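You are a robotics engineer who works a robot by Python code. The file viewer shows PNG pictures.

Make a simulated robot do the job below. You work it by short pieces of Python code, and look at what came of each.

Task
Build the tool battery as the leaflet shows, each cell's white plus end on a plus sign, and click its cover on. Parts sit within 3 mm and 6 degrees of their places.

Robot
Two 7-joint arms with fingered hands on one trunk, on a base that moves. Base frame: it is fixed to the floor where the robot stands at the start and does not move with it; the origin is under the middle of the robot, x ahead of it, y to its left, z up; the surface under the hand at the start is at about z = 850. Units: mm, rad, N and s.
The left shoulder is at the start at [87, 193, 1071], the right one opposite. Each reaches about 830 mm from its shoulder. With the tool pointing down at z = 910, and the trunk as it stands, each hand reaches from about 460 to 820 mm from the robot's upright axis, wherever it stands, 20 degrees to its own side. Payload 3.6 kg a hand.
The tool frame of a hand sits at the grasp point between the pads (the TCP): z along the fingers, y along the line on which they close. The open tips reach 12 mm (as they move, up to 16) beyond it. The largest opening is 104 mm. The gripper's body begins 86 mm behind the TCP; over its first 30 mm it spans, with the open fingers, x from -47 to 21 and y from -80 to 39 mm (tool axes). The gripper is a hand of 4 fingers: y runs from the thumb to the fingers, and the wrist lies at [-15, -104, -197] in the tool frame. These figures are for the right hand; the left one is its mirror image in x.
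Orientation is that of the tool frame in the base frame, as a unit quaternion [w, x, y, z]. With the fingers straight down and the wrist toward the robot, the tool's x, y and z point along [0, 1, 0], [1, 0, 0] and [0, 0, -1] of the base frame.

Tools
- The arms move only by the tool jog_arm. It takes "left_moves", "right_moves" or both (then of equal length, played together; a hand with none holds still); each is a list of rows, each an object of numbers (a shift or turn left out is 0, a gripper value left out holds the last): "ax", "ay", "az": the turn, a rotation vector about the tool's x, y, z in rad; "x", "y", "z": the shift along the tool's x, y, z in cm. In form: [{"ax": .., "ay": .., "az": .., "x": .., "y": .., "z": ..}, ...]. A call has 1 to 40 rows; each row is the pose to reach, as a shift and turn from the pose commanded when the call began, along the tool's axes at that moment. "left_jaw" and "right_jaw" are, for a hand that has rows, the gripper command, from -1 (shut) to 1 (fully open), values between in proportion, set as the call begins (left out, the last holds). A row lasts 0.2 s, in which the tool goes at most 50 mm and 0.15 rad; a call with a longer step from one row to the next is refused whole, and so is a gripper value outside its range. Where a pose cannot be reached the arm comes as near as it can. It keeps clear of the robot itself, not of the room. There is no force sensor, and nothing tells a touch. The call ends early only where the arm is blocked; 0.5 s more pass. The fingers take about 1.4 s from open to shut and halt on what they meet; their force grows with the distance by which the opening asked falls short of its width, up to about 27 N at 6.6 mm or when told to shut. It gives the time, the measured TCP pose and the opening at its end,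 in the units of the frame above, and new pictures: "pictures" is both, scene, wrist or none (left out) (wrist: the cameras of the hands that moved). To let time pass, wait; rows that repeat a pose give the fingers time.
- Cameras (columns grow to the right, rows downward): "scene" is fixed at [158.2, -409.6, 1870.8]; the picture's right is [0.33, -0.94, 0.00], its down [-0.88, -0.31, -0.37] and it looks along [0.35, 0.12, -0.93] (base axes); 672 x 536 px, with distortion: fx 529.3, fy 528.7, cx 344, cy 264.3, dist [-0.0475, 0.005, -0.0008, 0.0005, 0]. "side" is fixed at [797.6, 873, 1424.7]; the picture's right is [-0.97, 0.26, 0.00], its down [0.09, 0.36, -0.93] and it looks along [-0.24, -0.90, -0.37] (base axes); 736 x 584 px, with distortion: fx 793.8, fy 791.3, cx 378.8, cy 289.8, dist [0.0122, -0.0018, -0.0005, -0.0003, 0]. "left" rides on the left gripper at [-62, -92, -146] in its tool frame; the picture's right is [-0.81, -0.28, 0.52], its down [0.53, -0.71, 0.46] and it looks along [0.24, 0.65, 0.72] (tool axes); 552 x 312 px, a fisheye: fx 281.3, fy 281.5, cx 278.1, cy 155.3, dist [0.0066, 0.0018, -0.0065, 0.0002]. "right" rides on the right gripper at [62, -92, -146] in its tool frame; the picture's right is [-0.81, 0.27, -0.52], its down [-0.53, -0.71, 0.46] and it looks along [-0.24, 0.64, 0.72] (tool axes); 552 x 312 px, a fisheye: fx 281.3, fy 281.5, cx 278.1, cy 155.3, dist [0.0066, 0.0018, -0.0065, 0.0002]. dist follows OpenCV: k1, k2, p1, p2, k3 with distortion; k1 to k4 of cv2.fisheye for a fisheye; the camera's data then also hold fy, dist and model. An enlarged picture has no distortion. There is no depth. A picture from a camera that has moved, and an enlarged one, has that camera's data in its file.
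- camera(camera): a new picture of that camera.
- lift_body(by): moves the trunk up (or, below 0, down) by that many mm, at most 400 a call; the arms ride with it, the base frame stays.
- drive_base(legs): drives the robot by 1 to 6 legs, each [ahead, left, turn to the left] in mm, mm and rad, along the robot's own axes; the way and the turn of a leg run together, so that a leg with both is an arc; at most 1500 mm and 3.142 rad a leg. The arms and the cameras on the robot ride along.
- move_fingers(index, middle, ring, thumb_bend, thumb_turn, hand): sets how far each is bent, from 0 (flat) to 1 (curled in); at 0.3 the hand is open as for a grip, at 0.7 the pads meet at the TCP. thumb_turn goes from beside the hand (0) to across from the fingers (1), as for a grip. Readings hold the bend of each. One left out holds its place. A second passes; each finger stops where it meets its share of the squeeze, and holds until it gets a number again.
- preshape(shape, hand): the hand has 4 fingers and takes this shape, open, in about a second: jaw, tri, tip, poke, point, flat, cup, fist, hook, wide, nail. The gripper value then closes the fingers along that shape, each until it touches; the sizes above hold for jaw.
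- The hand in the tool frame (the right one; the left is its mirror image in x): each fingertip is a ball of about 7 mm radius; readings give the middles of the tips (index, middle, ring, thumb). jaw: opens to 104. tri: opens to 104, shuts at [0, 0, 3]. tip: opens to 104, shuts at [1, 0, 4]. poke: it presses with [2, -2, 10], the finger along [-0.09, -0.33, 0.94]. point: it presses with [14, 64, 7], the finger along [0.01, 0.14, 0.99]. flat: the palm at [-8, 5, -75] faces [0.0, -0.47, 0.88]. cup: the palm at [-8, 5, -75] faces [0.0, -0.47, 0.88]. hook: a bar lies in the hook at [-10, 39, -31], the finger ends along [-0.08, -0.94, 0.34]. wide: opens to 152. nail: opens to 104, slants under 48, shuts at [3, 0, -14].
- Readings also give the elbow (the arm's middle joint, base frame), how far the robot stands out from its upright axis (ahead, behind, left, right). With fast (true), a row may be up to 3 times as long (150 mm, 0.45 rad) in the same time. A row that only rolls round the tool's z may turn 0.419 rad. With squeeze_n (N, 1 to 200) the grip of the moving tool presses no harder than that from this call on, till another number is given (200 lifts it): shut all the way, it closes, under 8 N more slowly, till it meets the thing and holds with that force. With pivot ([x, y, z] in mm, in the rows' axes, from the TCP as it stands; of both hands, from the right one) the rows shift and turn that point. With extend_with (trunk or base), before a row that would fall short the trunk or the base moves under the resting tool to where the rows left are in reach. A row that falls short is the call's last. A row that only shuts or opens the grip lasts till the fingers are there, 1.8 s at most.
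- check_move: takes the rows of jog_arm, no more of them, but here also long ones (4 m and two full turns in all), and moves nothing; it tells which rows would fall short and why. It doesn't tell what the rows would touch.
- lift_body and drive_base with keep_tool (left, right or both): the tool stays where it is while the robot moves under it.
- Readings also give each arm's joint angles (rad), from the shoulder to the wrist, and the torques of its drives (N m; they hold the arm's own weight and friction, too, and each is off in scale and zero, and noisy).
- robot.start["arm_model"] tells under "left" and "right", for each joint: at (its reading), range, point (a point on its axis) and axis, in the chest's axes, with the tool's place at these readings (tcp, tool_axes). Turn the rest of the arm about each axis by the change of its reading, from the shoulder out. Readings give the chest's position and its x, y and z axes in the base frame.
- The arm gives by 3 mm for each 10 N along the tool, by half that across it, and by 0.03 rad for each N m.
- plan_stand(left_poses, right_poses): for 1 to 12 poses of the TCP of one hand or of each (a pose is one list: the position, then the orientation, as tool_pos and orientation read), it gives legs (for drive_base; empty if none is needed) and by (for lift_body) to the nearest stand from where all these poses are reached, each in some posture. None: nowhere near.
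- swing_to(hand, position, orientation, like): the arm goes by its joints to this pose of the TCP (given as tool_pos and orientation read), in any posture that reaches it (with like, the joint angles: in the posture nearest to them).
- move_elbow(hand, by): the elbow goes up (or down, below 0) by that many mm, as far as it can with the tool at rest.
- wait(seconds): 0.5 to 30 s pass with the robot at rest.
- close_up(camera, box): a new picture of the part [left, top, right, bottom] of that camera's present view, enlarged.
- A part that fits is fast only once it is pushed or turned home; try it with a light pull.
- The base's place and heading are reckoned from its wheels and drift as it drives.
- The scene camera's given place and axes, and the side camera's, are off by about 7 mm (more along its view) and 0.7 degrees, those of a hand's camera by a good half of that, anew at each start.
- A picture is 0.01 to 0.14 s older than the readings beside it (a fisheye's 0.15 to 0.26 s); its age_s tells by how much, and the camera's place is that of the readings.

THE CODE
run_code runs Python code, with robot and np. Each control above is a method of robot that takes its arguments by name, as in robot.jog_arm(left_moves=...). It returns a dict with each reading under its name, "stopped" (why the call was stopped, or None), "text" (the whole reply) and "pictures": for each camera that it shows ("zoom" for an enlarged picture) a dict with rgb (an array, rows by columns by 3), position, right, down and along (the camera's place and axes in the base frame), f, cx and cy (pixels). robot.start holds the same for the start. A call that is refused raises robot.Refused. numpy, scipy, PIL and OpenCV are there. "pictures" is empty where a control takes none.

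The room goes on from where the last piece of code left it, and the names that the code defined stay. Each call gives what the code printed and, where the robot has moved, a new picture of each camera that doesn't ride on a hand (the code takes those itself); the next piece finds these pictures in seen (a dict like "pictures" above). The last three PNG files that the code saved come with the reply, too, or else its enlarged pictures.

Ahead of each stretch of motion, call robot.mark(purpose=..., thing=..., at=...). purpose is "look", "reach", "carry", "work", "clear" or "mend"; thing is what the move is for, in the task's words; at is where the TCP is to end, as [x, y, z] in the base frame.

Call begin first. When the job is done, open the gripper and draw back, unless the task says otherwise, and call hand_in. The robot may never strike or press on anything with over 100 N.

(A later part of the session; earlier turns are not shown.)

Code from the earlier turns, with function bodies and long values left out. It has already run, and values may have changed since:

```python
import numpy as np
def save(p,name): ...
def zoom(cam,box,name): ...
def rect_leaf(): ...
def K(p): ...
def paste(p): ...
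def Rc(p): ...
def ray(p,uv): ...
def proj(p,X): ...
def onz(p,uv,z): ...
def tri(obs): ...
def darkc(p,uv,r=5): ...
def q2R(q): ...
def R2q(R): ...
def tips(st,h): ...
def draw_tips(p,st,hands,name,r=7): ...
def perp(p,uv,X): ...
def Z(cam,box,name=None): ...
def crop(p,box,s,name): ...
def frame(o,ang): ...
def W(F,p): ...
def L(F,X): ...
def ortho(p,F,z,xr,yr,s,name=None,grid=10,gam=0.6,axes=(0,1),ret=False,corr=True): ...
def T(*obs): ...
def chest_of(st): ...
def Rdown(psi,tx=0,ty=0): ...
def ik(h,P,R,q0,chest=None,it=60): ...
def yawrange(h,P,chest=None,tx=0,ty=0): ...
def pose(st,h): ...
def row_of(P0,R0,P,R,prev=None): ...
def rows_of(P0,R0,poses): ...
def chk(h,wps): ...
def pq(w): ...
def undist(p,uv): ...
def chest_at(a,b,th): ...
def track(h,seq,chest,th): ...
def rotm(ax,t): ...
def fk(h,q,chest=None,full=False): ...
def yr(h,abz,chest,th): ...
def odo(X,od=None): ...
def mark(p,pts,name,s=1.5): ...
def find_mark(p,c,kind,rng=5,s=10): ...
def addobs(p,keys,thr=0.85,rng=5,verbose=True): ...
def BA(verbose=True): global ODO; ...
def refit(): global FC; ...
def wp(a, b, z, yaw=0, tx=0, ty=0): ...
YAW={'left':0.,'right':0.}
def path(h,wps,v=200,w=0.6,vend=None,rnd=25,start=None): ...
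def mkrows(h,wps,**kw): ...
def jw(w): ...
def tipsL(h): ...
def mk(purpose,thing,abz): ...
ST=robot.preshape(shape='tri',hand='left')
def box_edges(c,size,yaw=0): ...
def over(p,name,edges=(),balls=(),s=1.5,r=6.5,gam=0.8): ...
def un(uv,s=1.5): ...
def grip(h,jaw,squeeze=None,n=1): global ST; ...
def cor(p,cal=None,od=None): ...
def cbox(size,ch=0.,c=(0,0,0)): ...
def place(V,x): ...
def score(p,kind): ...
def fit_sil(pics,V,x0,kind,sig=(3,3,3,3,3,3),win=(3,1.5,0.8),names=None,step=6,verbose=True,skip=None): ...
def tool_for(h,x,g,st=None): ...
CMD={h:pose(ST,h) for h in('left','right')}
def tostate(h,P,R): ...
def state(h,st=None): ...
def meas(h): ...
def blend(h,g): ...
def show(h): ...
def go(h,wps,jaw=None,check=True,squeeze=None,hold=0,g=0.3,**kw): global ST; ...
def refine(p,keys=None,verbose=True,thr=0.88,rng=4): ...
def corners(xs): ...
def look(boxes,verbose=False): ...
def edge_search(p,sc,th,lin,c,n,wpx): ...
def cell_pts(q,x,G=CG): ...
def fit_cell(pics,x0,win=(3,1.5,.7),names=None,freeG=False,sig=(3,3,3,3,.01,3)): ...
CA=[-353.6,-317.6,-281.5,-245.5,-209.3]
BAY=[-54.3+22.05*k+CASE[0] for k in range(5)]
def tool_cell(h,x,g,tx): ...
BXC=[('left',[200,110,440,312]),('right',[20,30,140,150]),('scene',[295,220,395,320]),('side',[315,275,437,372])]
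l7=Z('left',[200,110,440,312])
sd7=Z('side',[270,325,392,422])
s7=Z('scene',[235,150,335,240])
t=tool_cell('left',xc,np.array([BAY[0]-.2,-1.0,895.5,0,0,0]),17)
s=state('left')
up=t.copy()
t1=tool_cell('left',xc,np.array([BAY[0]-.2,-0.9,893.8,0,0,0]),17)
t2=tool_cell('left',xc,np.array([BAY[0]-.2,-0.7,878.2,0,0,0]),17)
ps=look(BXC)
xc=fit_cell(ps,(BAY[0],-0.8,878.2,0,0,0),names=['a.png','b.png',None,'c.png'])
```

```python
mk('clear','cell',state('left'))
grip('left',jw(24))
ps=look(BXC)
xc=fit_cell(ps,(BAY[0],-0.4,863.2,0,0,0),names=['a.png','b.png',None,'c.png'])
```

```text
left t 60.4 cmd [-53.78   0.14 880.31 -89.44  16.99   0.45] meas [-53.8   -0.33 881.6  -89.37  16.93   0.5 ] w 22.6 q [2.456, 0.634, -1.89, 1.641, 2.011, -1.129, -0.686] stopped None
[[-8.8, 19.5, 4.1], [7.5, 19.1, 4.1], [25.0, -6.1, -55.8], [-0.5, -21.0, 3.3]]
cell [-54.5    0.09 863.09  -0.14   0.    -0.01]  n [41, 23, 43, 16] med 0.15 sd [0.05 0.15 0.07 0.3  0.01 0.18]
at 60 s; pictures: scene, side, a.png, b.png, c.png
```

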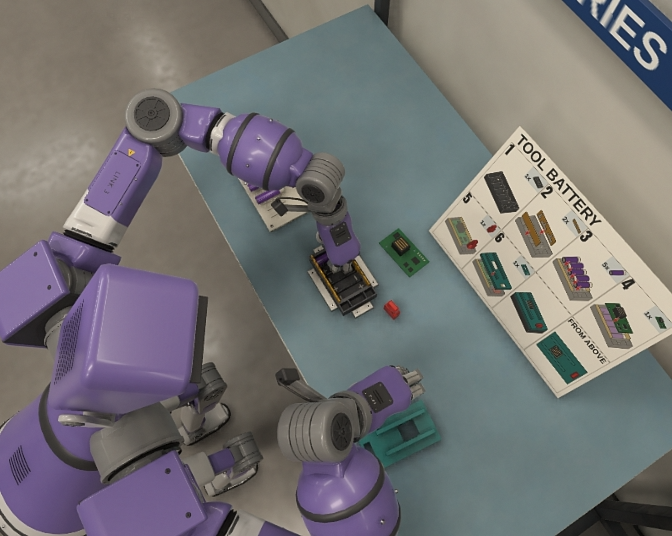

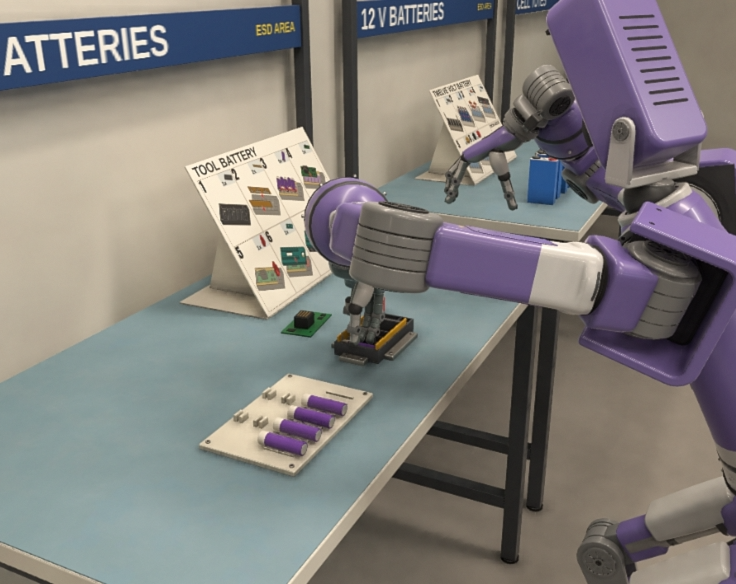

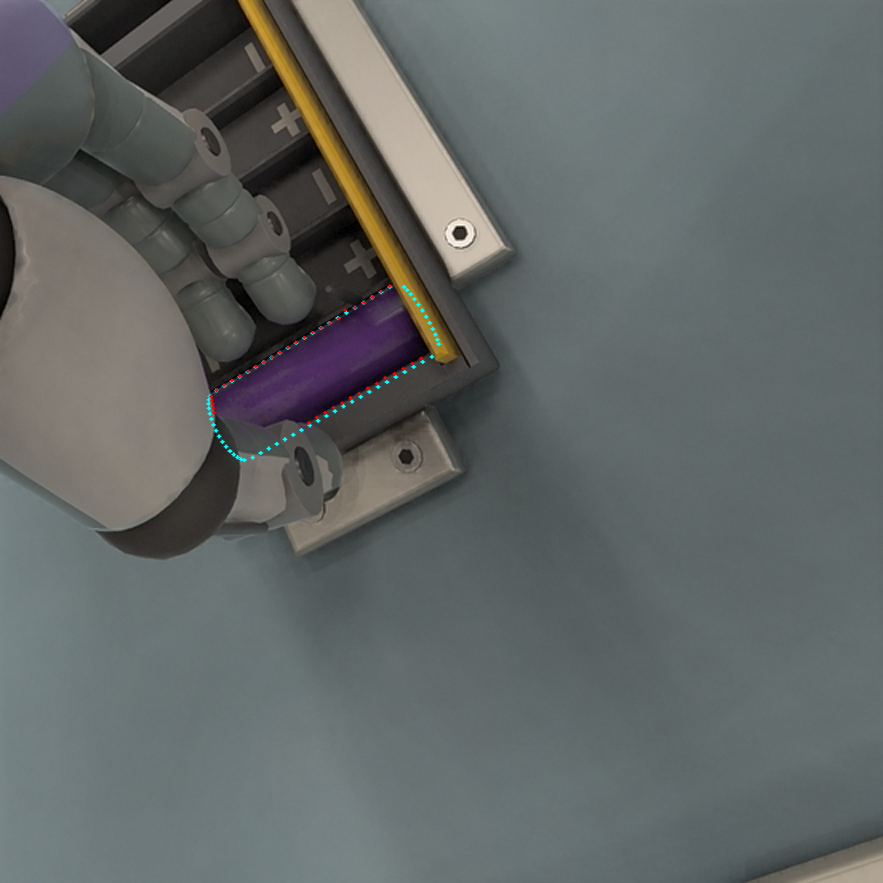

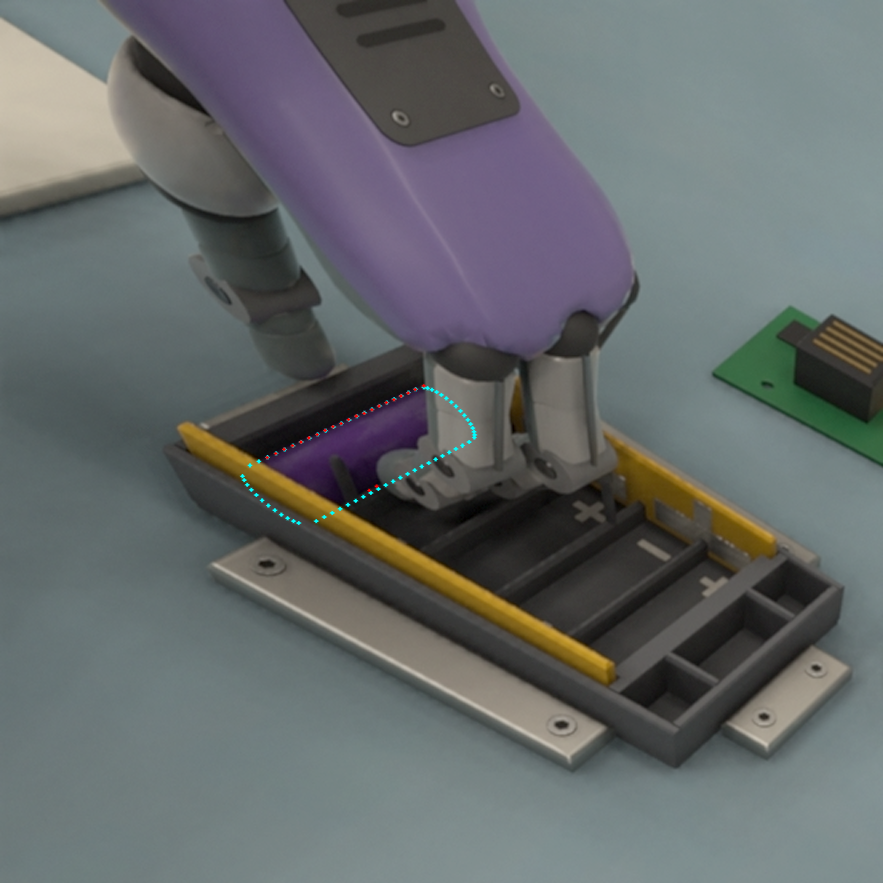

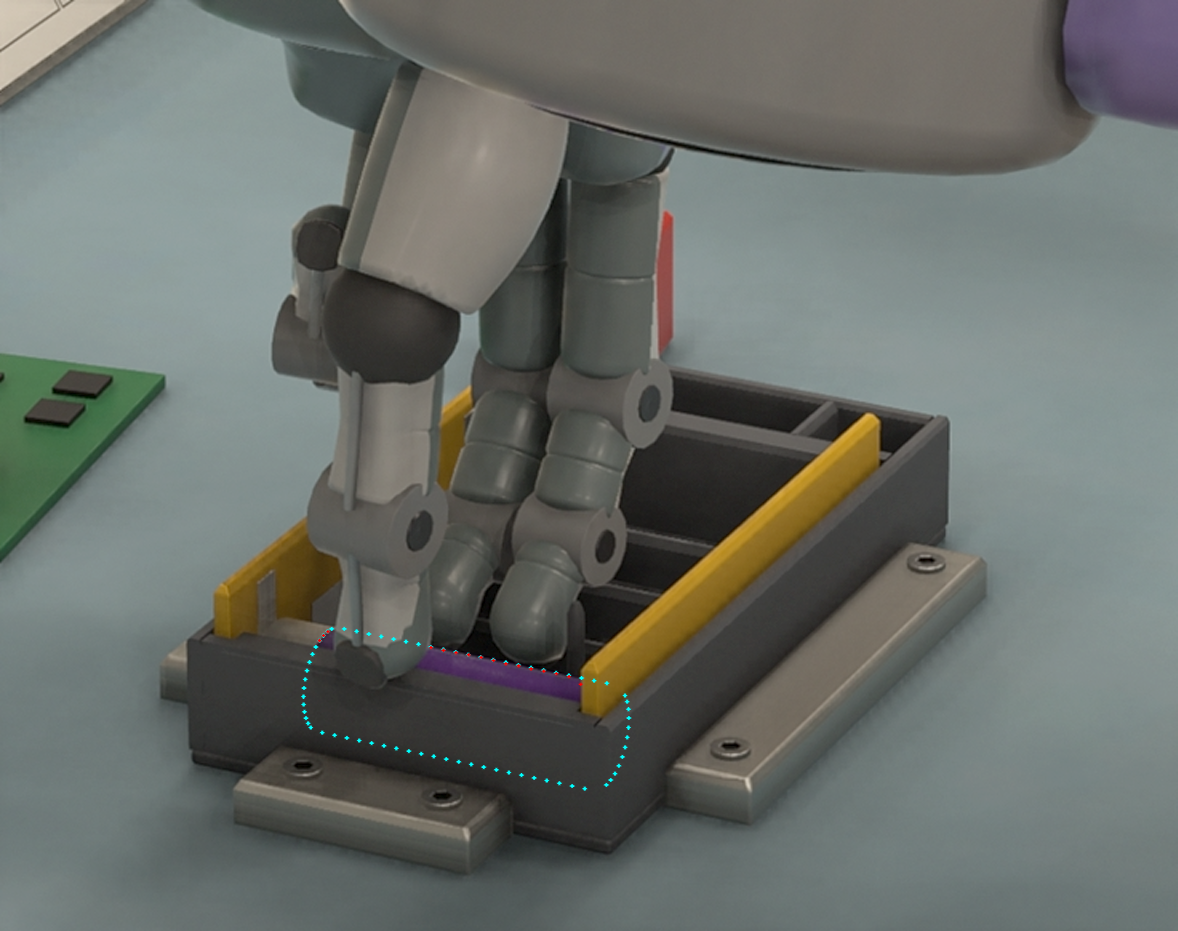

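```python
def run(h,Q,jaw=None,squeeze=None,g=0.3):
    global ST
    P0,R0=wp(*state(h)); rows=rows_of(P0,R0,[wp(*q) for q in Q])
    c=robot.check_move(**{h+'_moves':rows})
    if not c['text'].startswith('every row'): print('NOT MOVED:',c['text']); return False
    a={h+'_moves':rows}
    if jaw is not None: a[h+'_jaw']=float(jaw)
    if squeeze is not None: a['squeeze_n']=squeeze
    ST=robot.jog_arm(**a); YAW[h]=Q[-1][3]; CMD[h]=wp(*Q[-1]); print(len(rows),'rows',end=' '); show(h)
    if ST['stopped'] or 'short' in ST['text']: print(ST['text']); blend(h,1); return False
    blend(h,g); return True
def lift_rows(s,dz=(3,9,17)): return [np.array(s)+[0,0,d,0,0,0] for d in dz]
def reach_cell(i,yaw):
    sg=1 if yaw<0 else -1
    tgt=(CA[i]+sg*1.0,-39.8,870,yaw,0,0); mk('reach','cell',tgt); s=state('left')
    Q,_=path('left',[(s[0],s[1],912,s[3],s[4]*.8,0),(tgt[0],tgt[1],912,yaw),(tgt[0],tgt[1],882,yaw)],rnd=16,v=180,w=.7)
    Q=list(Q[:-1])+[np.array(tgt)+[0,0,d,0,0,0] for d in (10,4,0)]
    return run('left',Q,jaw=jw(24))
def carry_cell(i,k,dyaw,tx,b=-0.6):
    s=state('left'); x=np.array([CA[i],-39.8,868.2,0,0,0])
    t=tool_cell('left',x,np.array([BAY[k],b,895.5,0,0,dyaw]),tx); mk('carry','cell',t)
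    Q0=lift_rows(s); up=t.copy(); up[2]+=17
    Q,_=path('left',[(s[0],s[1],914,s[3],0,0),up,t],start=Q0[-1],rnd=16,v=160,w=.7)
    return run('left',Q0+list(Q))
reach_cell(3,-90)
grip('left',-1,6); print(tipsL('left'))
l7=Z('left',[200,110,440,312],'a.png')
```

```text
13 rows left t 63.4 cmd [-244.5  -39.8  870.   -90.     0.     0. ] meas [-244.1   -39.05  871.1   -90.06   -0.19   -0.18] w 22.6 q [2.332, 1.206, -1.798, 1.6, 2.253, -1.29, -1.311] stopped None
left t 64.3 cmd [-244.38  -39.58  870.33  -90.02   -0.06   -0.05] meas [-244.25  -39.18  870.9   -90.06   -0.19   -0.18] w 12.8 q [2.332, 1.206, -1.798, 1.6, 2.253, -1.29, -1.311] stopped None
[[-8.6, 13.9, 4.1], [9.5, 14.1, 4.0], [25.4, -7.2, -56.8], [-1.0, -15.1, 3.1]]
[[-230.35  -47.81  866.87]
 [-230.13  -29.71  866.92]
 [-251.61  -13.6   927.6 ]
 [-259.34  -40.17  867.75]]
at 64 s; pictures: scene, side, a.png
```

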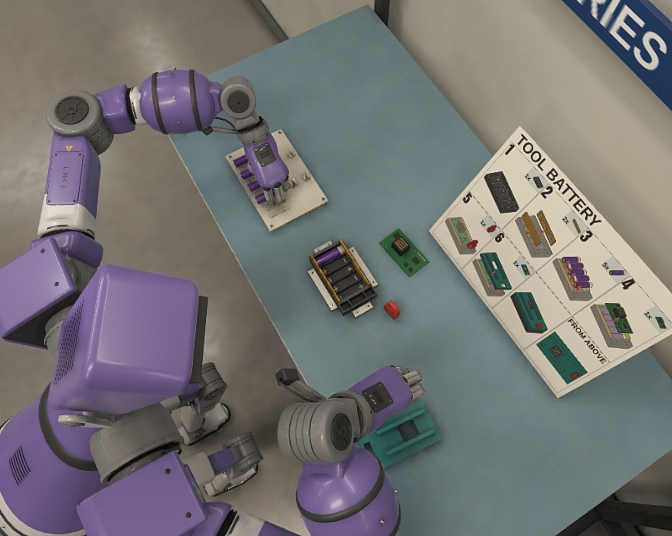

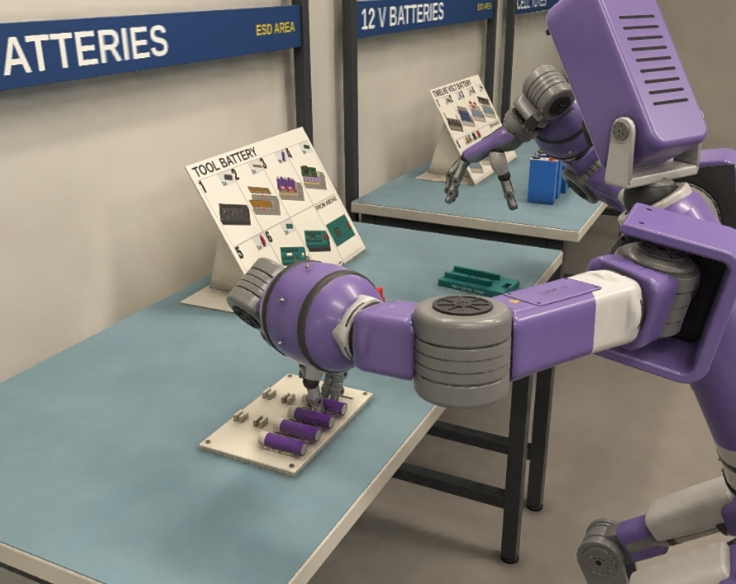

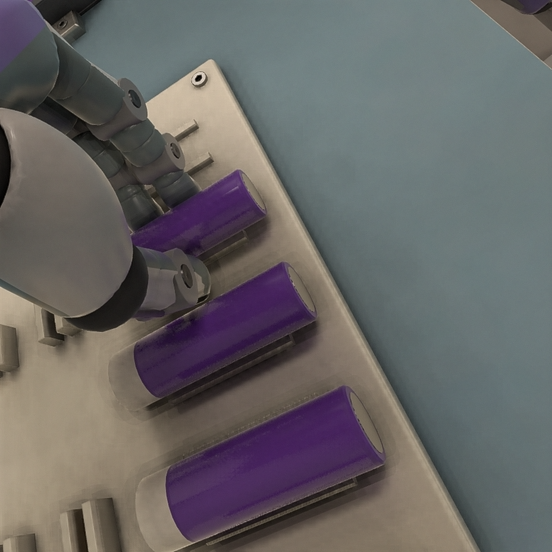

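```python
carry_cell(3,2,0,0)
ps=look(BXC)
xc=fit_cell(ps,(BAY[2],-0.6,895.5,0,0,0),names=['a.png','b.png',None,'c.png']); print([p.get('case') for p in ps])
```

```text
15 rows left t 67.8 cmd [ -9.5   -0.38 897.63 -90.02   0.    -0.05] meas [-10.9    0.24 897.9  -90.06  -0.19  -0.18] w 11.8 q [2.386, 0.689, -1.794, 1.637, 2.194, -0.99, -0.82] stopped None
cell [-10.9   -0.61 896.08  -0.11   0.    -1.01]  n [36, 31, 34, 49] med 0.27 sd [0.08 0.06 0.08 0.27 0.01 0.26]
[array([-0.46, -0.39, -0.04]), None, None, None]
at 68 s; pictures: scene, side, a.png, b.png, c.png
```

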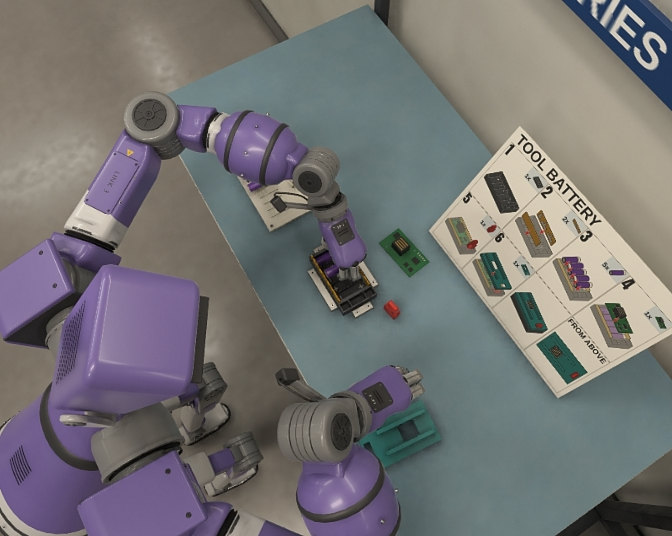

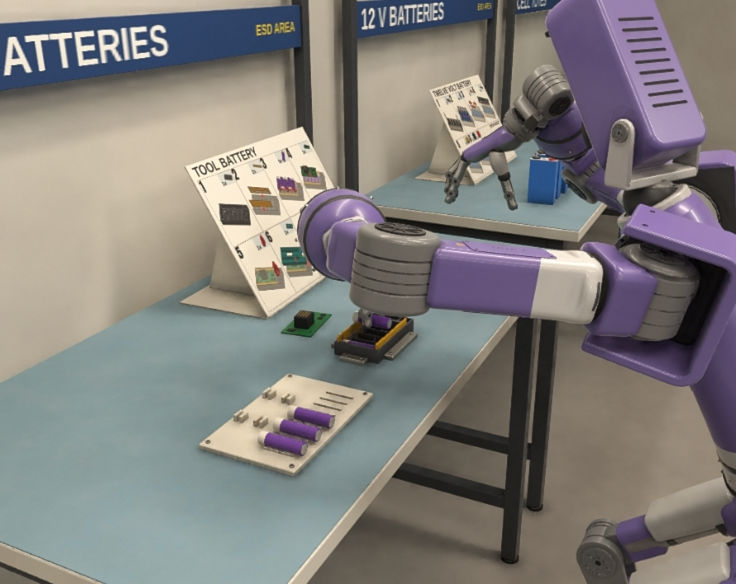

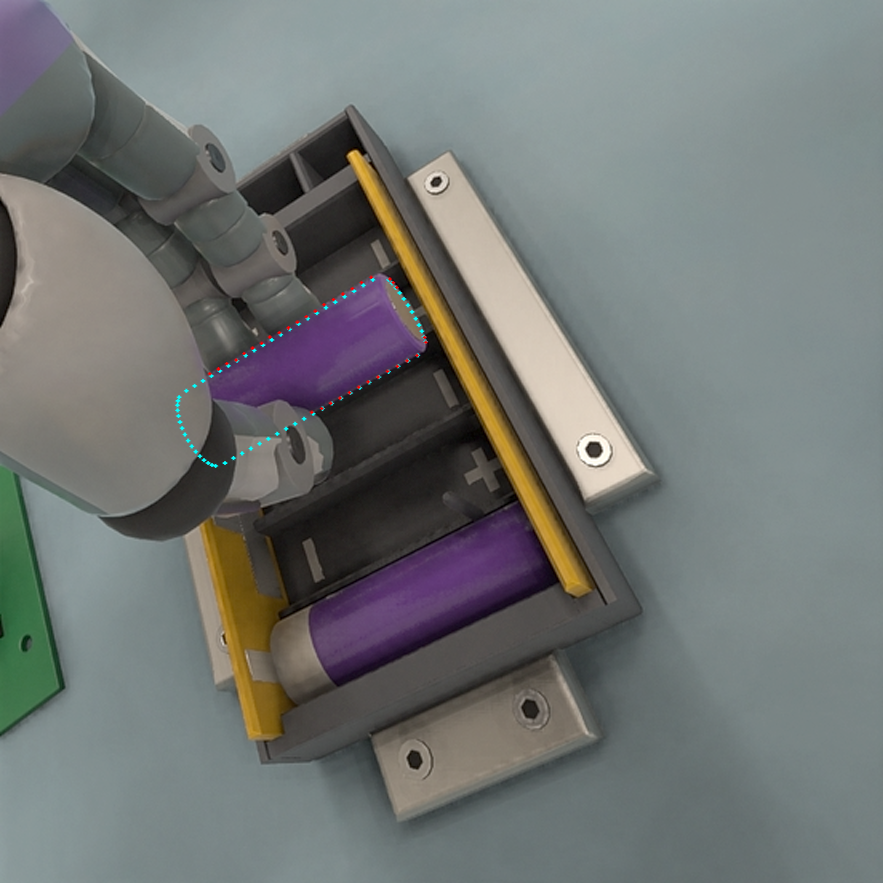

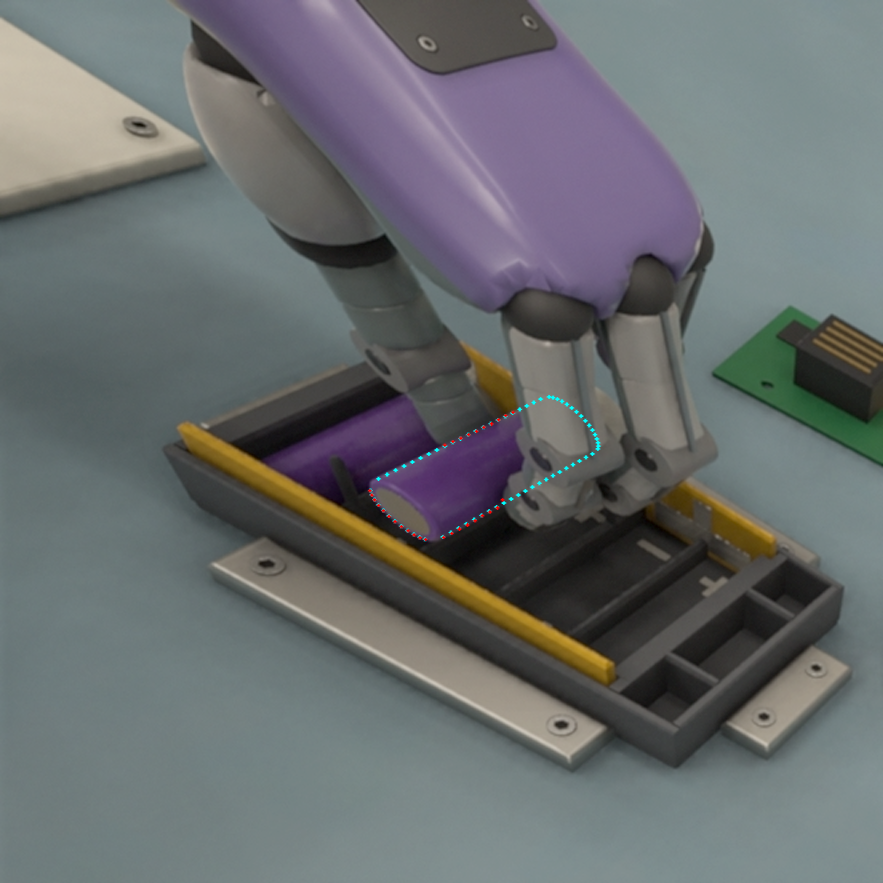

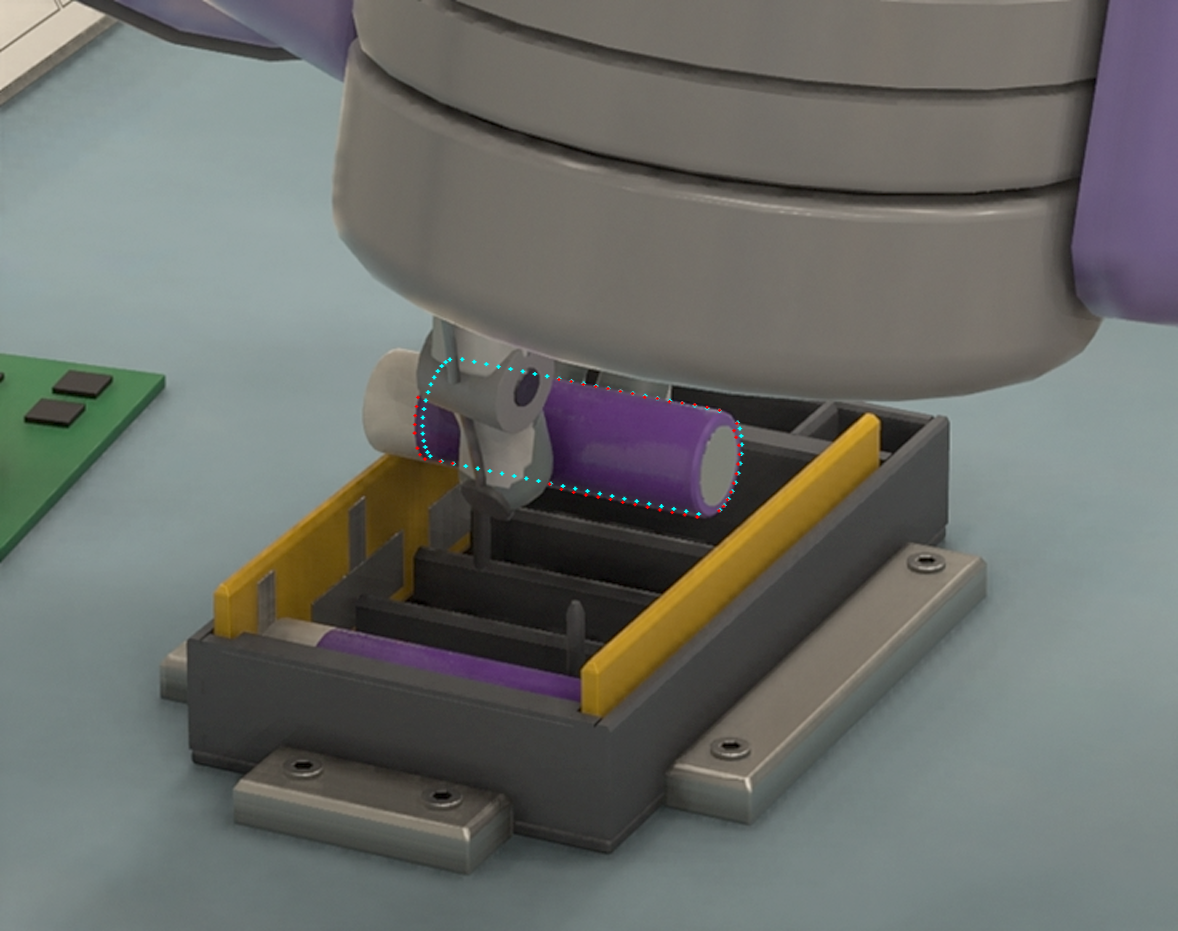

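```python
CG=dict(r=9.05,y0=-31.7,y1=21.7)
def lower_cell(xc,g,tx,z):
    t1=tool_cell('left',xc,np.array([g[0],g[1],893.8,0,0,g[2]]),tx); t2=tool_cell('left',xc,np.array([g[0],g[1],z,0,0,g[2]]),tx)
    return go('left',[t1,t2],v=25,rnd=1,g=.15)
lower_cell(xc,(BAY[2]-.3,-0.8,0),0,873.5)
ps=look(BXC[:3])
xc=fit_cell(ps,(BAY[2],-0.6,873.5,0,0,0),names=['a.png','b.png']); print(ST['left_fingertips'],[p.get('case') for p in ps])
```

```text
8 rows left t 69.9 cmd [ -9.94  -0.36 875.13 -89.03  -0.     0.02] meas [-10.13   0.11 874.8  -89.23  -0.08  -0.22] w 11.7 q [2.353, 0.689, -1.833, 1.653, 2.169, -0.927, -0.824] stopped None
cell [ -9.98   0.85 871.87  -0.92   0.    -0.45]  n [34, 23, 42] med 0.20 sd [0.08 0.11 0.12 0.44 0.01 0.27]
[[-9.8, 12.7, 3.7], [9.5, 14.1, 4.0], [25.7, -4.1, -65.8], [0.9, -15.1, 3.7]] [array([-0.01, -0.44,  0.08]), None, None]
at 70 s; pictures: scene, side, a.png, b.png
```

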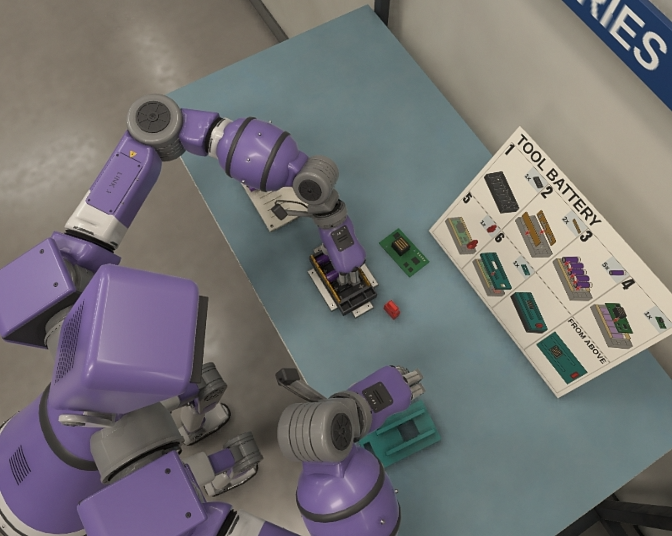

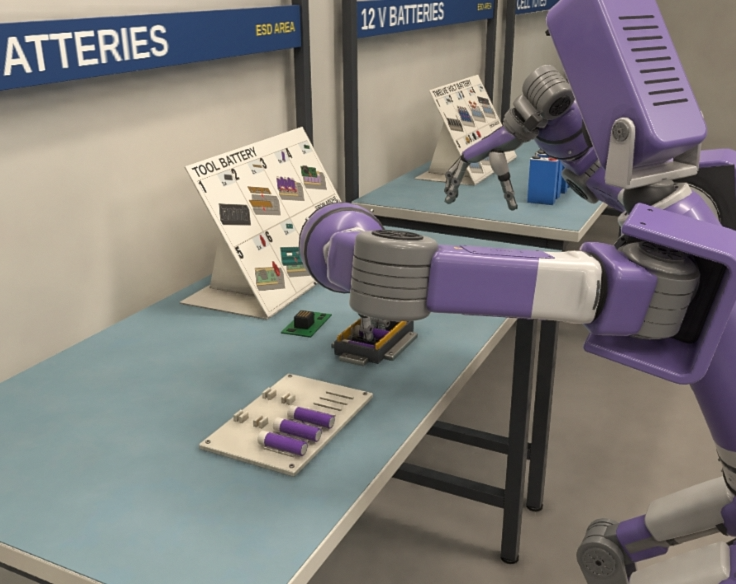

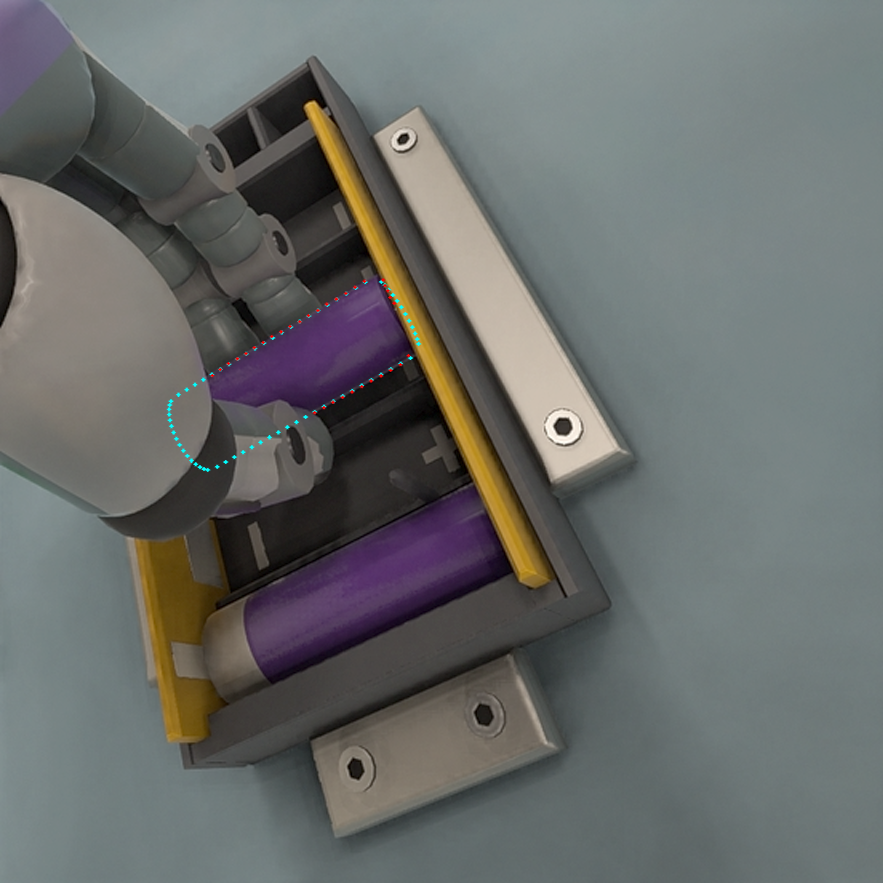

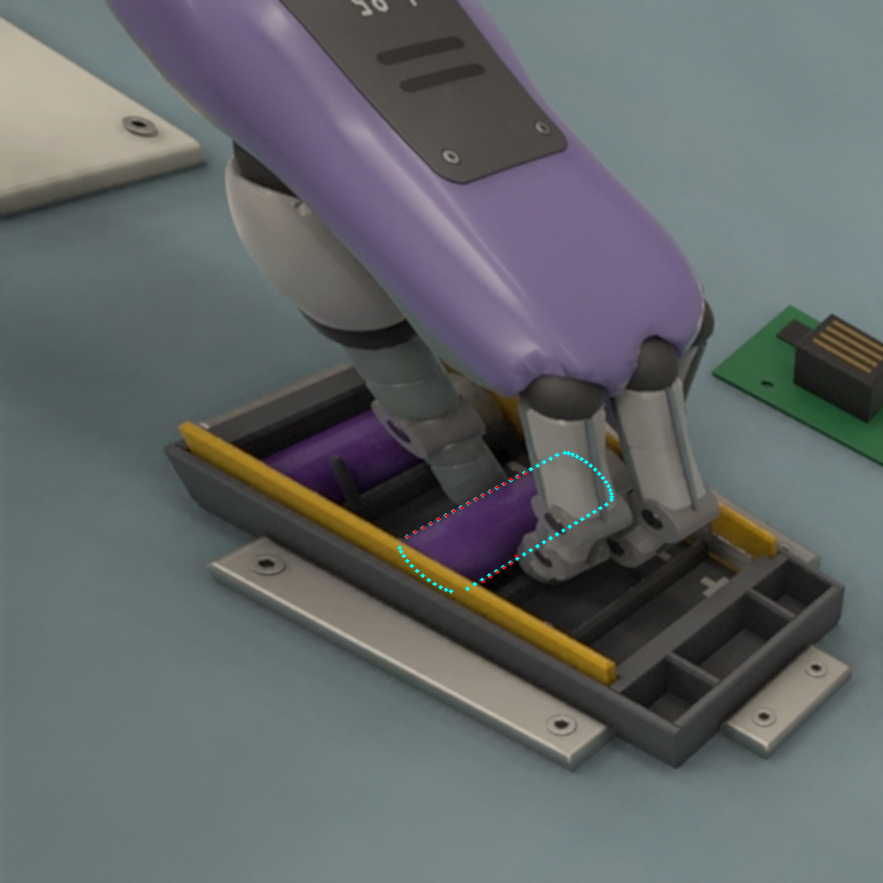

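```python
mk('clear','cell',state('left'))
grip('left',jw(24))
ps=look(BXC[:3]); xc=fit_cell(ps,(BAY[2],-0.4,863.2,0,0,0))
if abs(xc[2]-863.1)<1:
    reach_cell(2,-90)
    grip('left',-1,6); print(tipsL('left'))
    l7=Z('left',[200,110,440,312],'a.png'); s=look([('scene',[295,225,395,325])],True)[0]; save(s,'b.png')
```

```text
left t 71.2 cmd [ -9.97  -0.29 875.08 -89.06  -0.01  -0.02] meas [-10.15  -0.03 875.1  -89.23  -0.08  -0.22] w 21.8 q [2.353, 0.689, -1.833, 1.653, 2.169, -0.927, -0.824] stopped None
[[-8.7, 19.6, 4.2], [8.9, 19.6, 3.7], [25.1, -6.2, -55.8], [-0.3, -19.9, 2.7]]
cell [-10.69   2.29 863.06   0.05   0.    -0.12]  n [32, 23, 38] med 0.11 sd [0.06 0.15 0.09 0.35 0.01 0.2 ]
15 rows left t 74.7 cmd [-280.5  -39.8  870.   -90.     0.     0. ] meas [-279.95  -40.21  870.1   -89.85    0.12    0.32] w 22.1 q [2.365, 1.237, -1.834, 1.531, 2.271, -1.342, -1.398] stopped None
left t 75.4 cmd [-280.34  -39.92  870.03  -89.95    0.04    0.1 ] meas [-279.33  -39.55  870.5   -89.85    0.26    0.39] w 9.0 q [2.365, 1.237, -1.834, 1.531, 2.271, -1.342, -1.396] stopped None
[[-9.6, 14.0, 4.5], [7.9, 13.7, 5.1], [25.1, -6.2, -55.8], [0.3, -18.3, 3.6]]
[[-265.33  -49.08  865.87]
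 [-265.67  -31.58  865.39]
 [-285.34  -14.85  926.5 ]
 [-297.65  -39.27  866.99]]
scene 11 marks shift [-0.09  0.09 -0.29] rot [ 0.01 -0.16  0.02] case [-0.12 -0.43 -0.1 ] rms 0.05
at 75 s; pictures: scene, side, a.png, b.png
```

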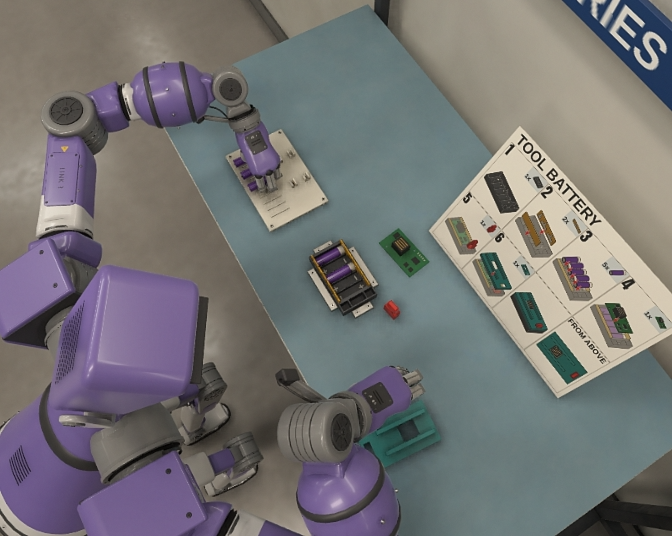

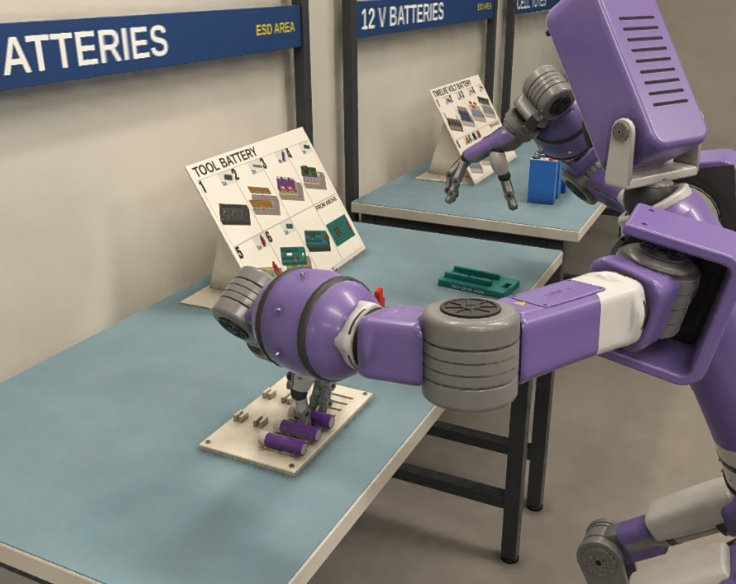

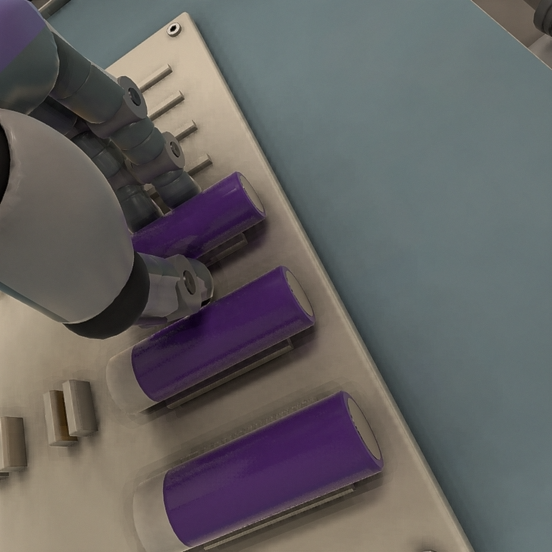

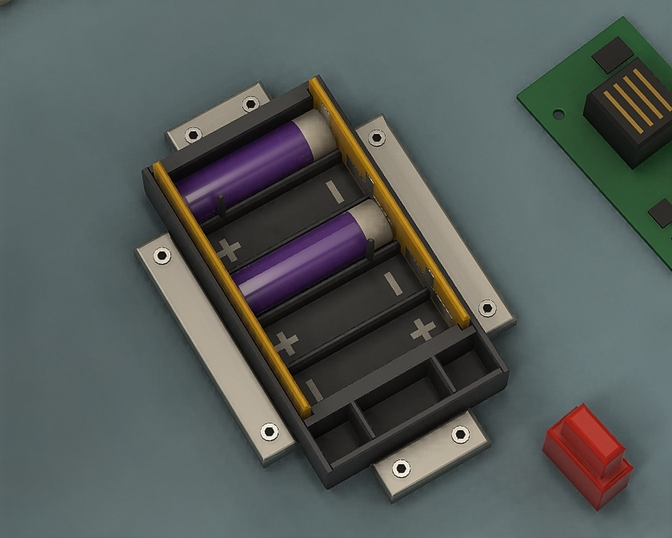

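```python
CASE=np.array([-0.1,-0.44,-0.08]); BAY=[-54.3+22.05*k+CASE[0] for k in range(5)]
mk('carry','cell',(BAY[4],0,898))
s=state('left')
run('left',lift_rows(s,(1,1.8,2.2,3,6,12,20)),g=.1); print(ST['left_fingertips'])
l7=Z('left',[200,110,440,312],'a.png'); sd7=Z('side',[240,345,362,442],'b.png')
```

```text
7 rows left t 77.2 cmd [-280.34  -39.92  890.03  -89.95    0.04    0.1 ] meas [-281.67  -39.57  889.5   -89.85    0.08    0.22] w 13.6 q [2.389, 1.241, -1.808, 1.525, 2.272, -1.388, -1.372] stopped None
[[-7.7, 12.7, 3.3], [9.2, 12.7, 4.6], [25.0, -4.8, -65.3], [0.6, -16.1, 2.7]]
at 77 s; pictures: scene, side, a.png, b.png
```

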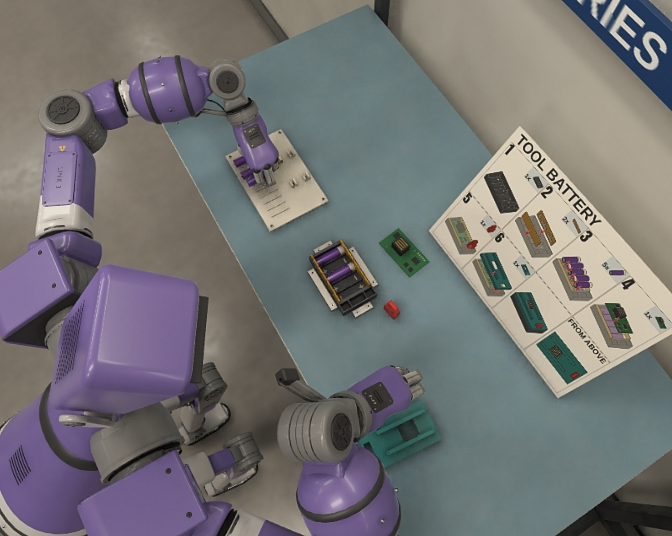

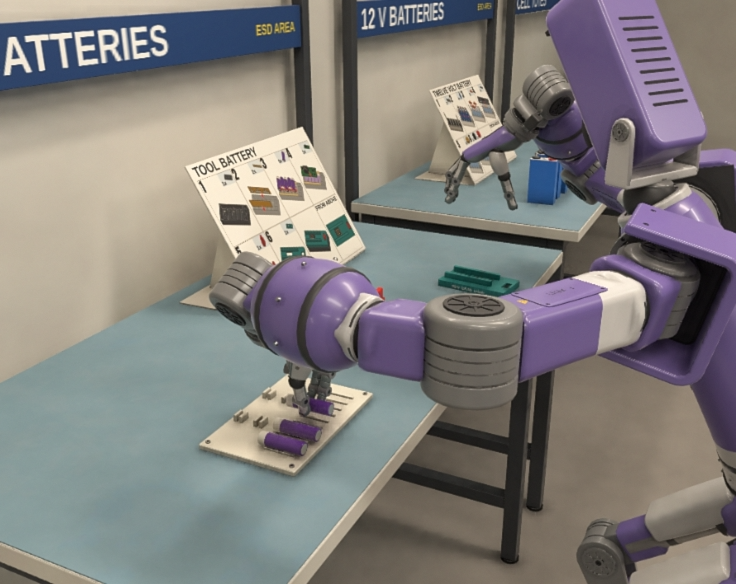

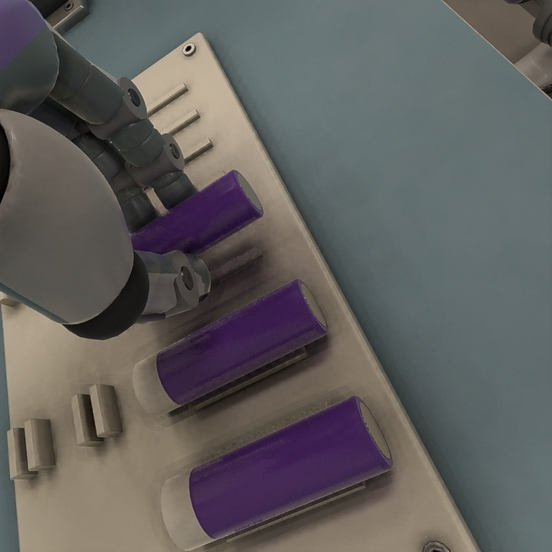

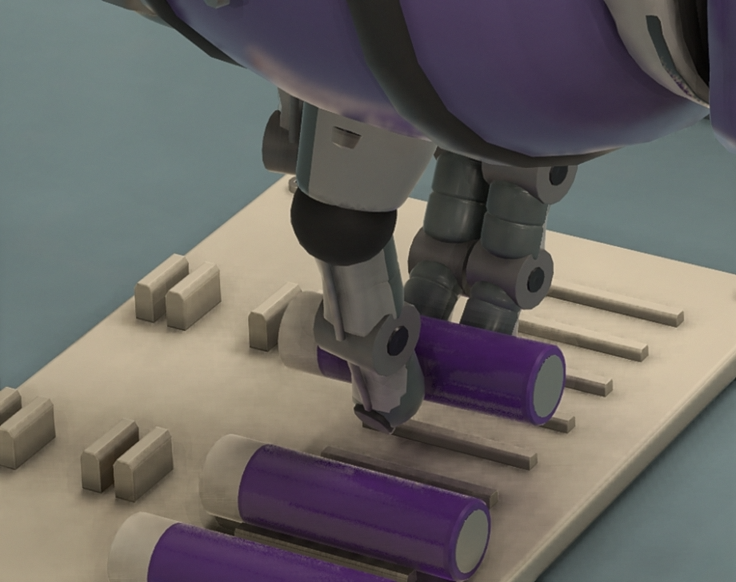

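```python
s=state('left'); x=np.array([CA[2]-.8,-39.8,888.0,0,0,0])
t=tool_cell('left',x,np.array([BAY[4],-0.8,895.5,0,0,0]),-18); mk('carry','cell',t); up=t.copy(); up[2]+=17
go('left',[(s[0]+25,s[1]+3,912,-90,-2,0),up,t],rnd=18,v=170)
ps=look(BXC,True)
xc=fit_cell(ps,(BAY[4],-0.8,895.5,0,0,0),names=['a.png','b.png','c.png'])
```

```text
14 rows left t 80.5 cmd [ 34.93  -0.89 897.95 -89.96 -18.     0.09] meas [ 34.97  -0.99 898.1  -89.97 -18.21  -0.19] w 12.8 q [2.232, 0.726, -1.716, 1.653, 2.398, -0.792, -1.033] stopped None
left 5 marks shift [ 3.44 -1.85 -0.52] rot [-0.42  0.5  -1.71] case [-0.18 -0.61 -0.04] rms 0.10
right 5 marks shift [ 0.07  1.24 -0.3 ] rot [-1.66  0.57  0.49] case None rms 0.04
scene 5 marks shift [-0.1   0.1  -0.21] rot [ 0.01 -0.1   0.04] case None rms 0.07
side 3 marks shift [-0.08 -0.05 -0.09] rot [-0.05 -0.05  0.04] case None rms 0.04
cell [ 35.11  -1.62 896.3   -0.96   0.    -0.73]  n [33, 35, 22, 0] med 0.15 sd [0.08 0.08 0.1  0.37 0.01 0.26]
at 80 s; pictures: scene, side, a.png, b.png, c.png
```

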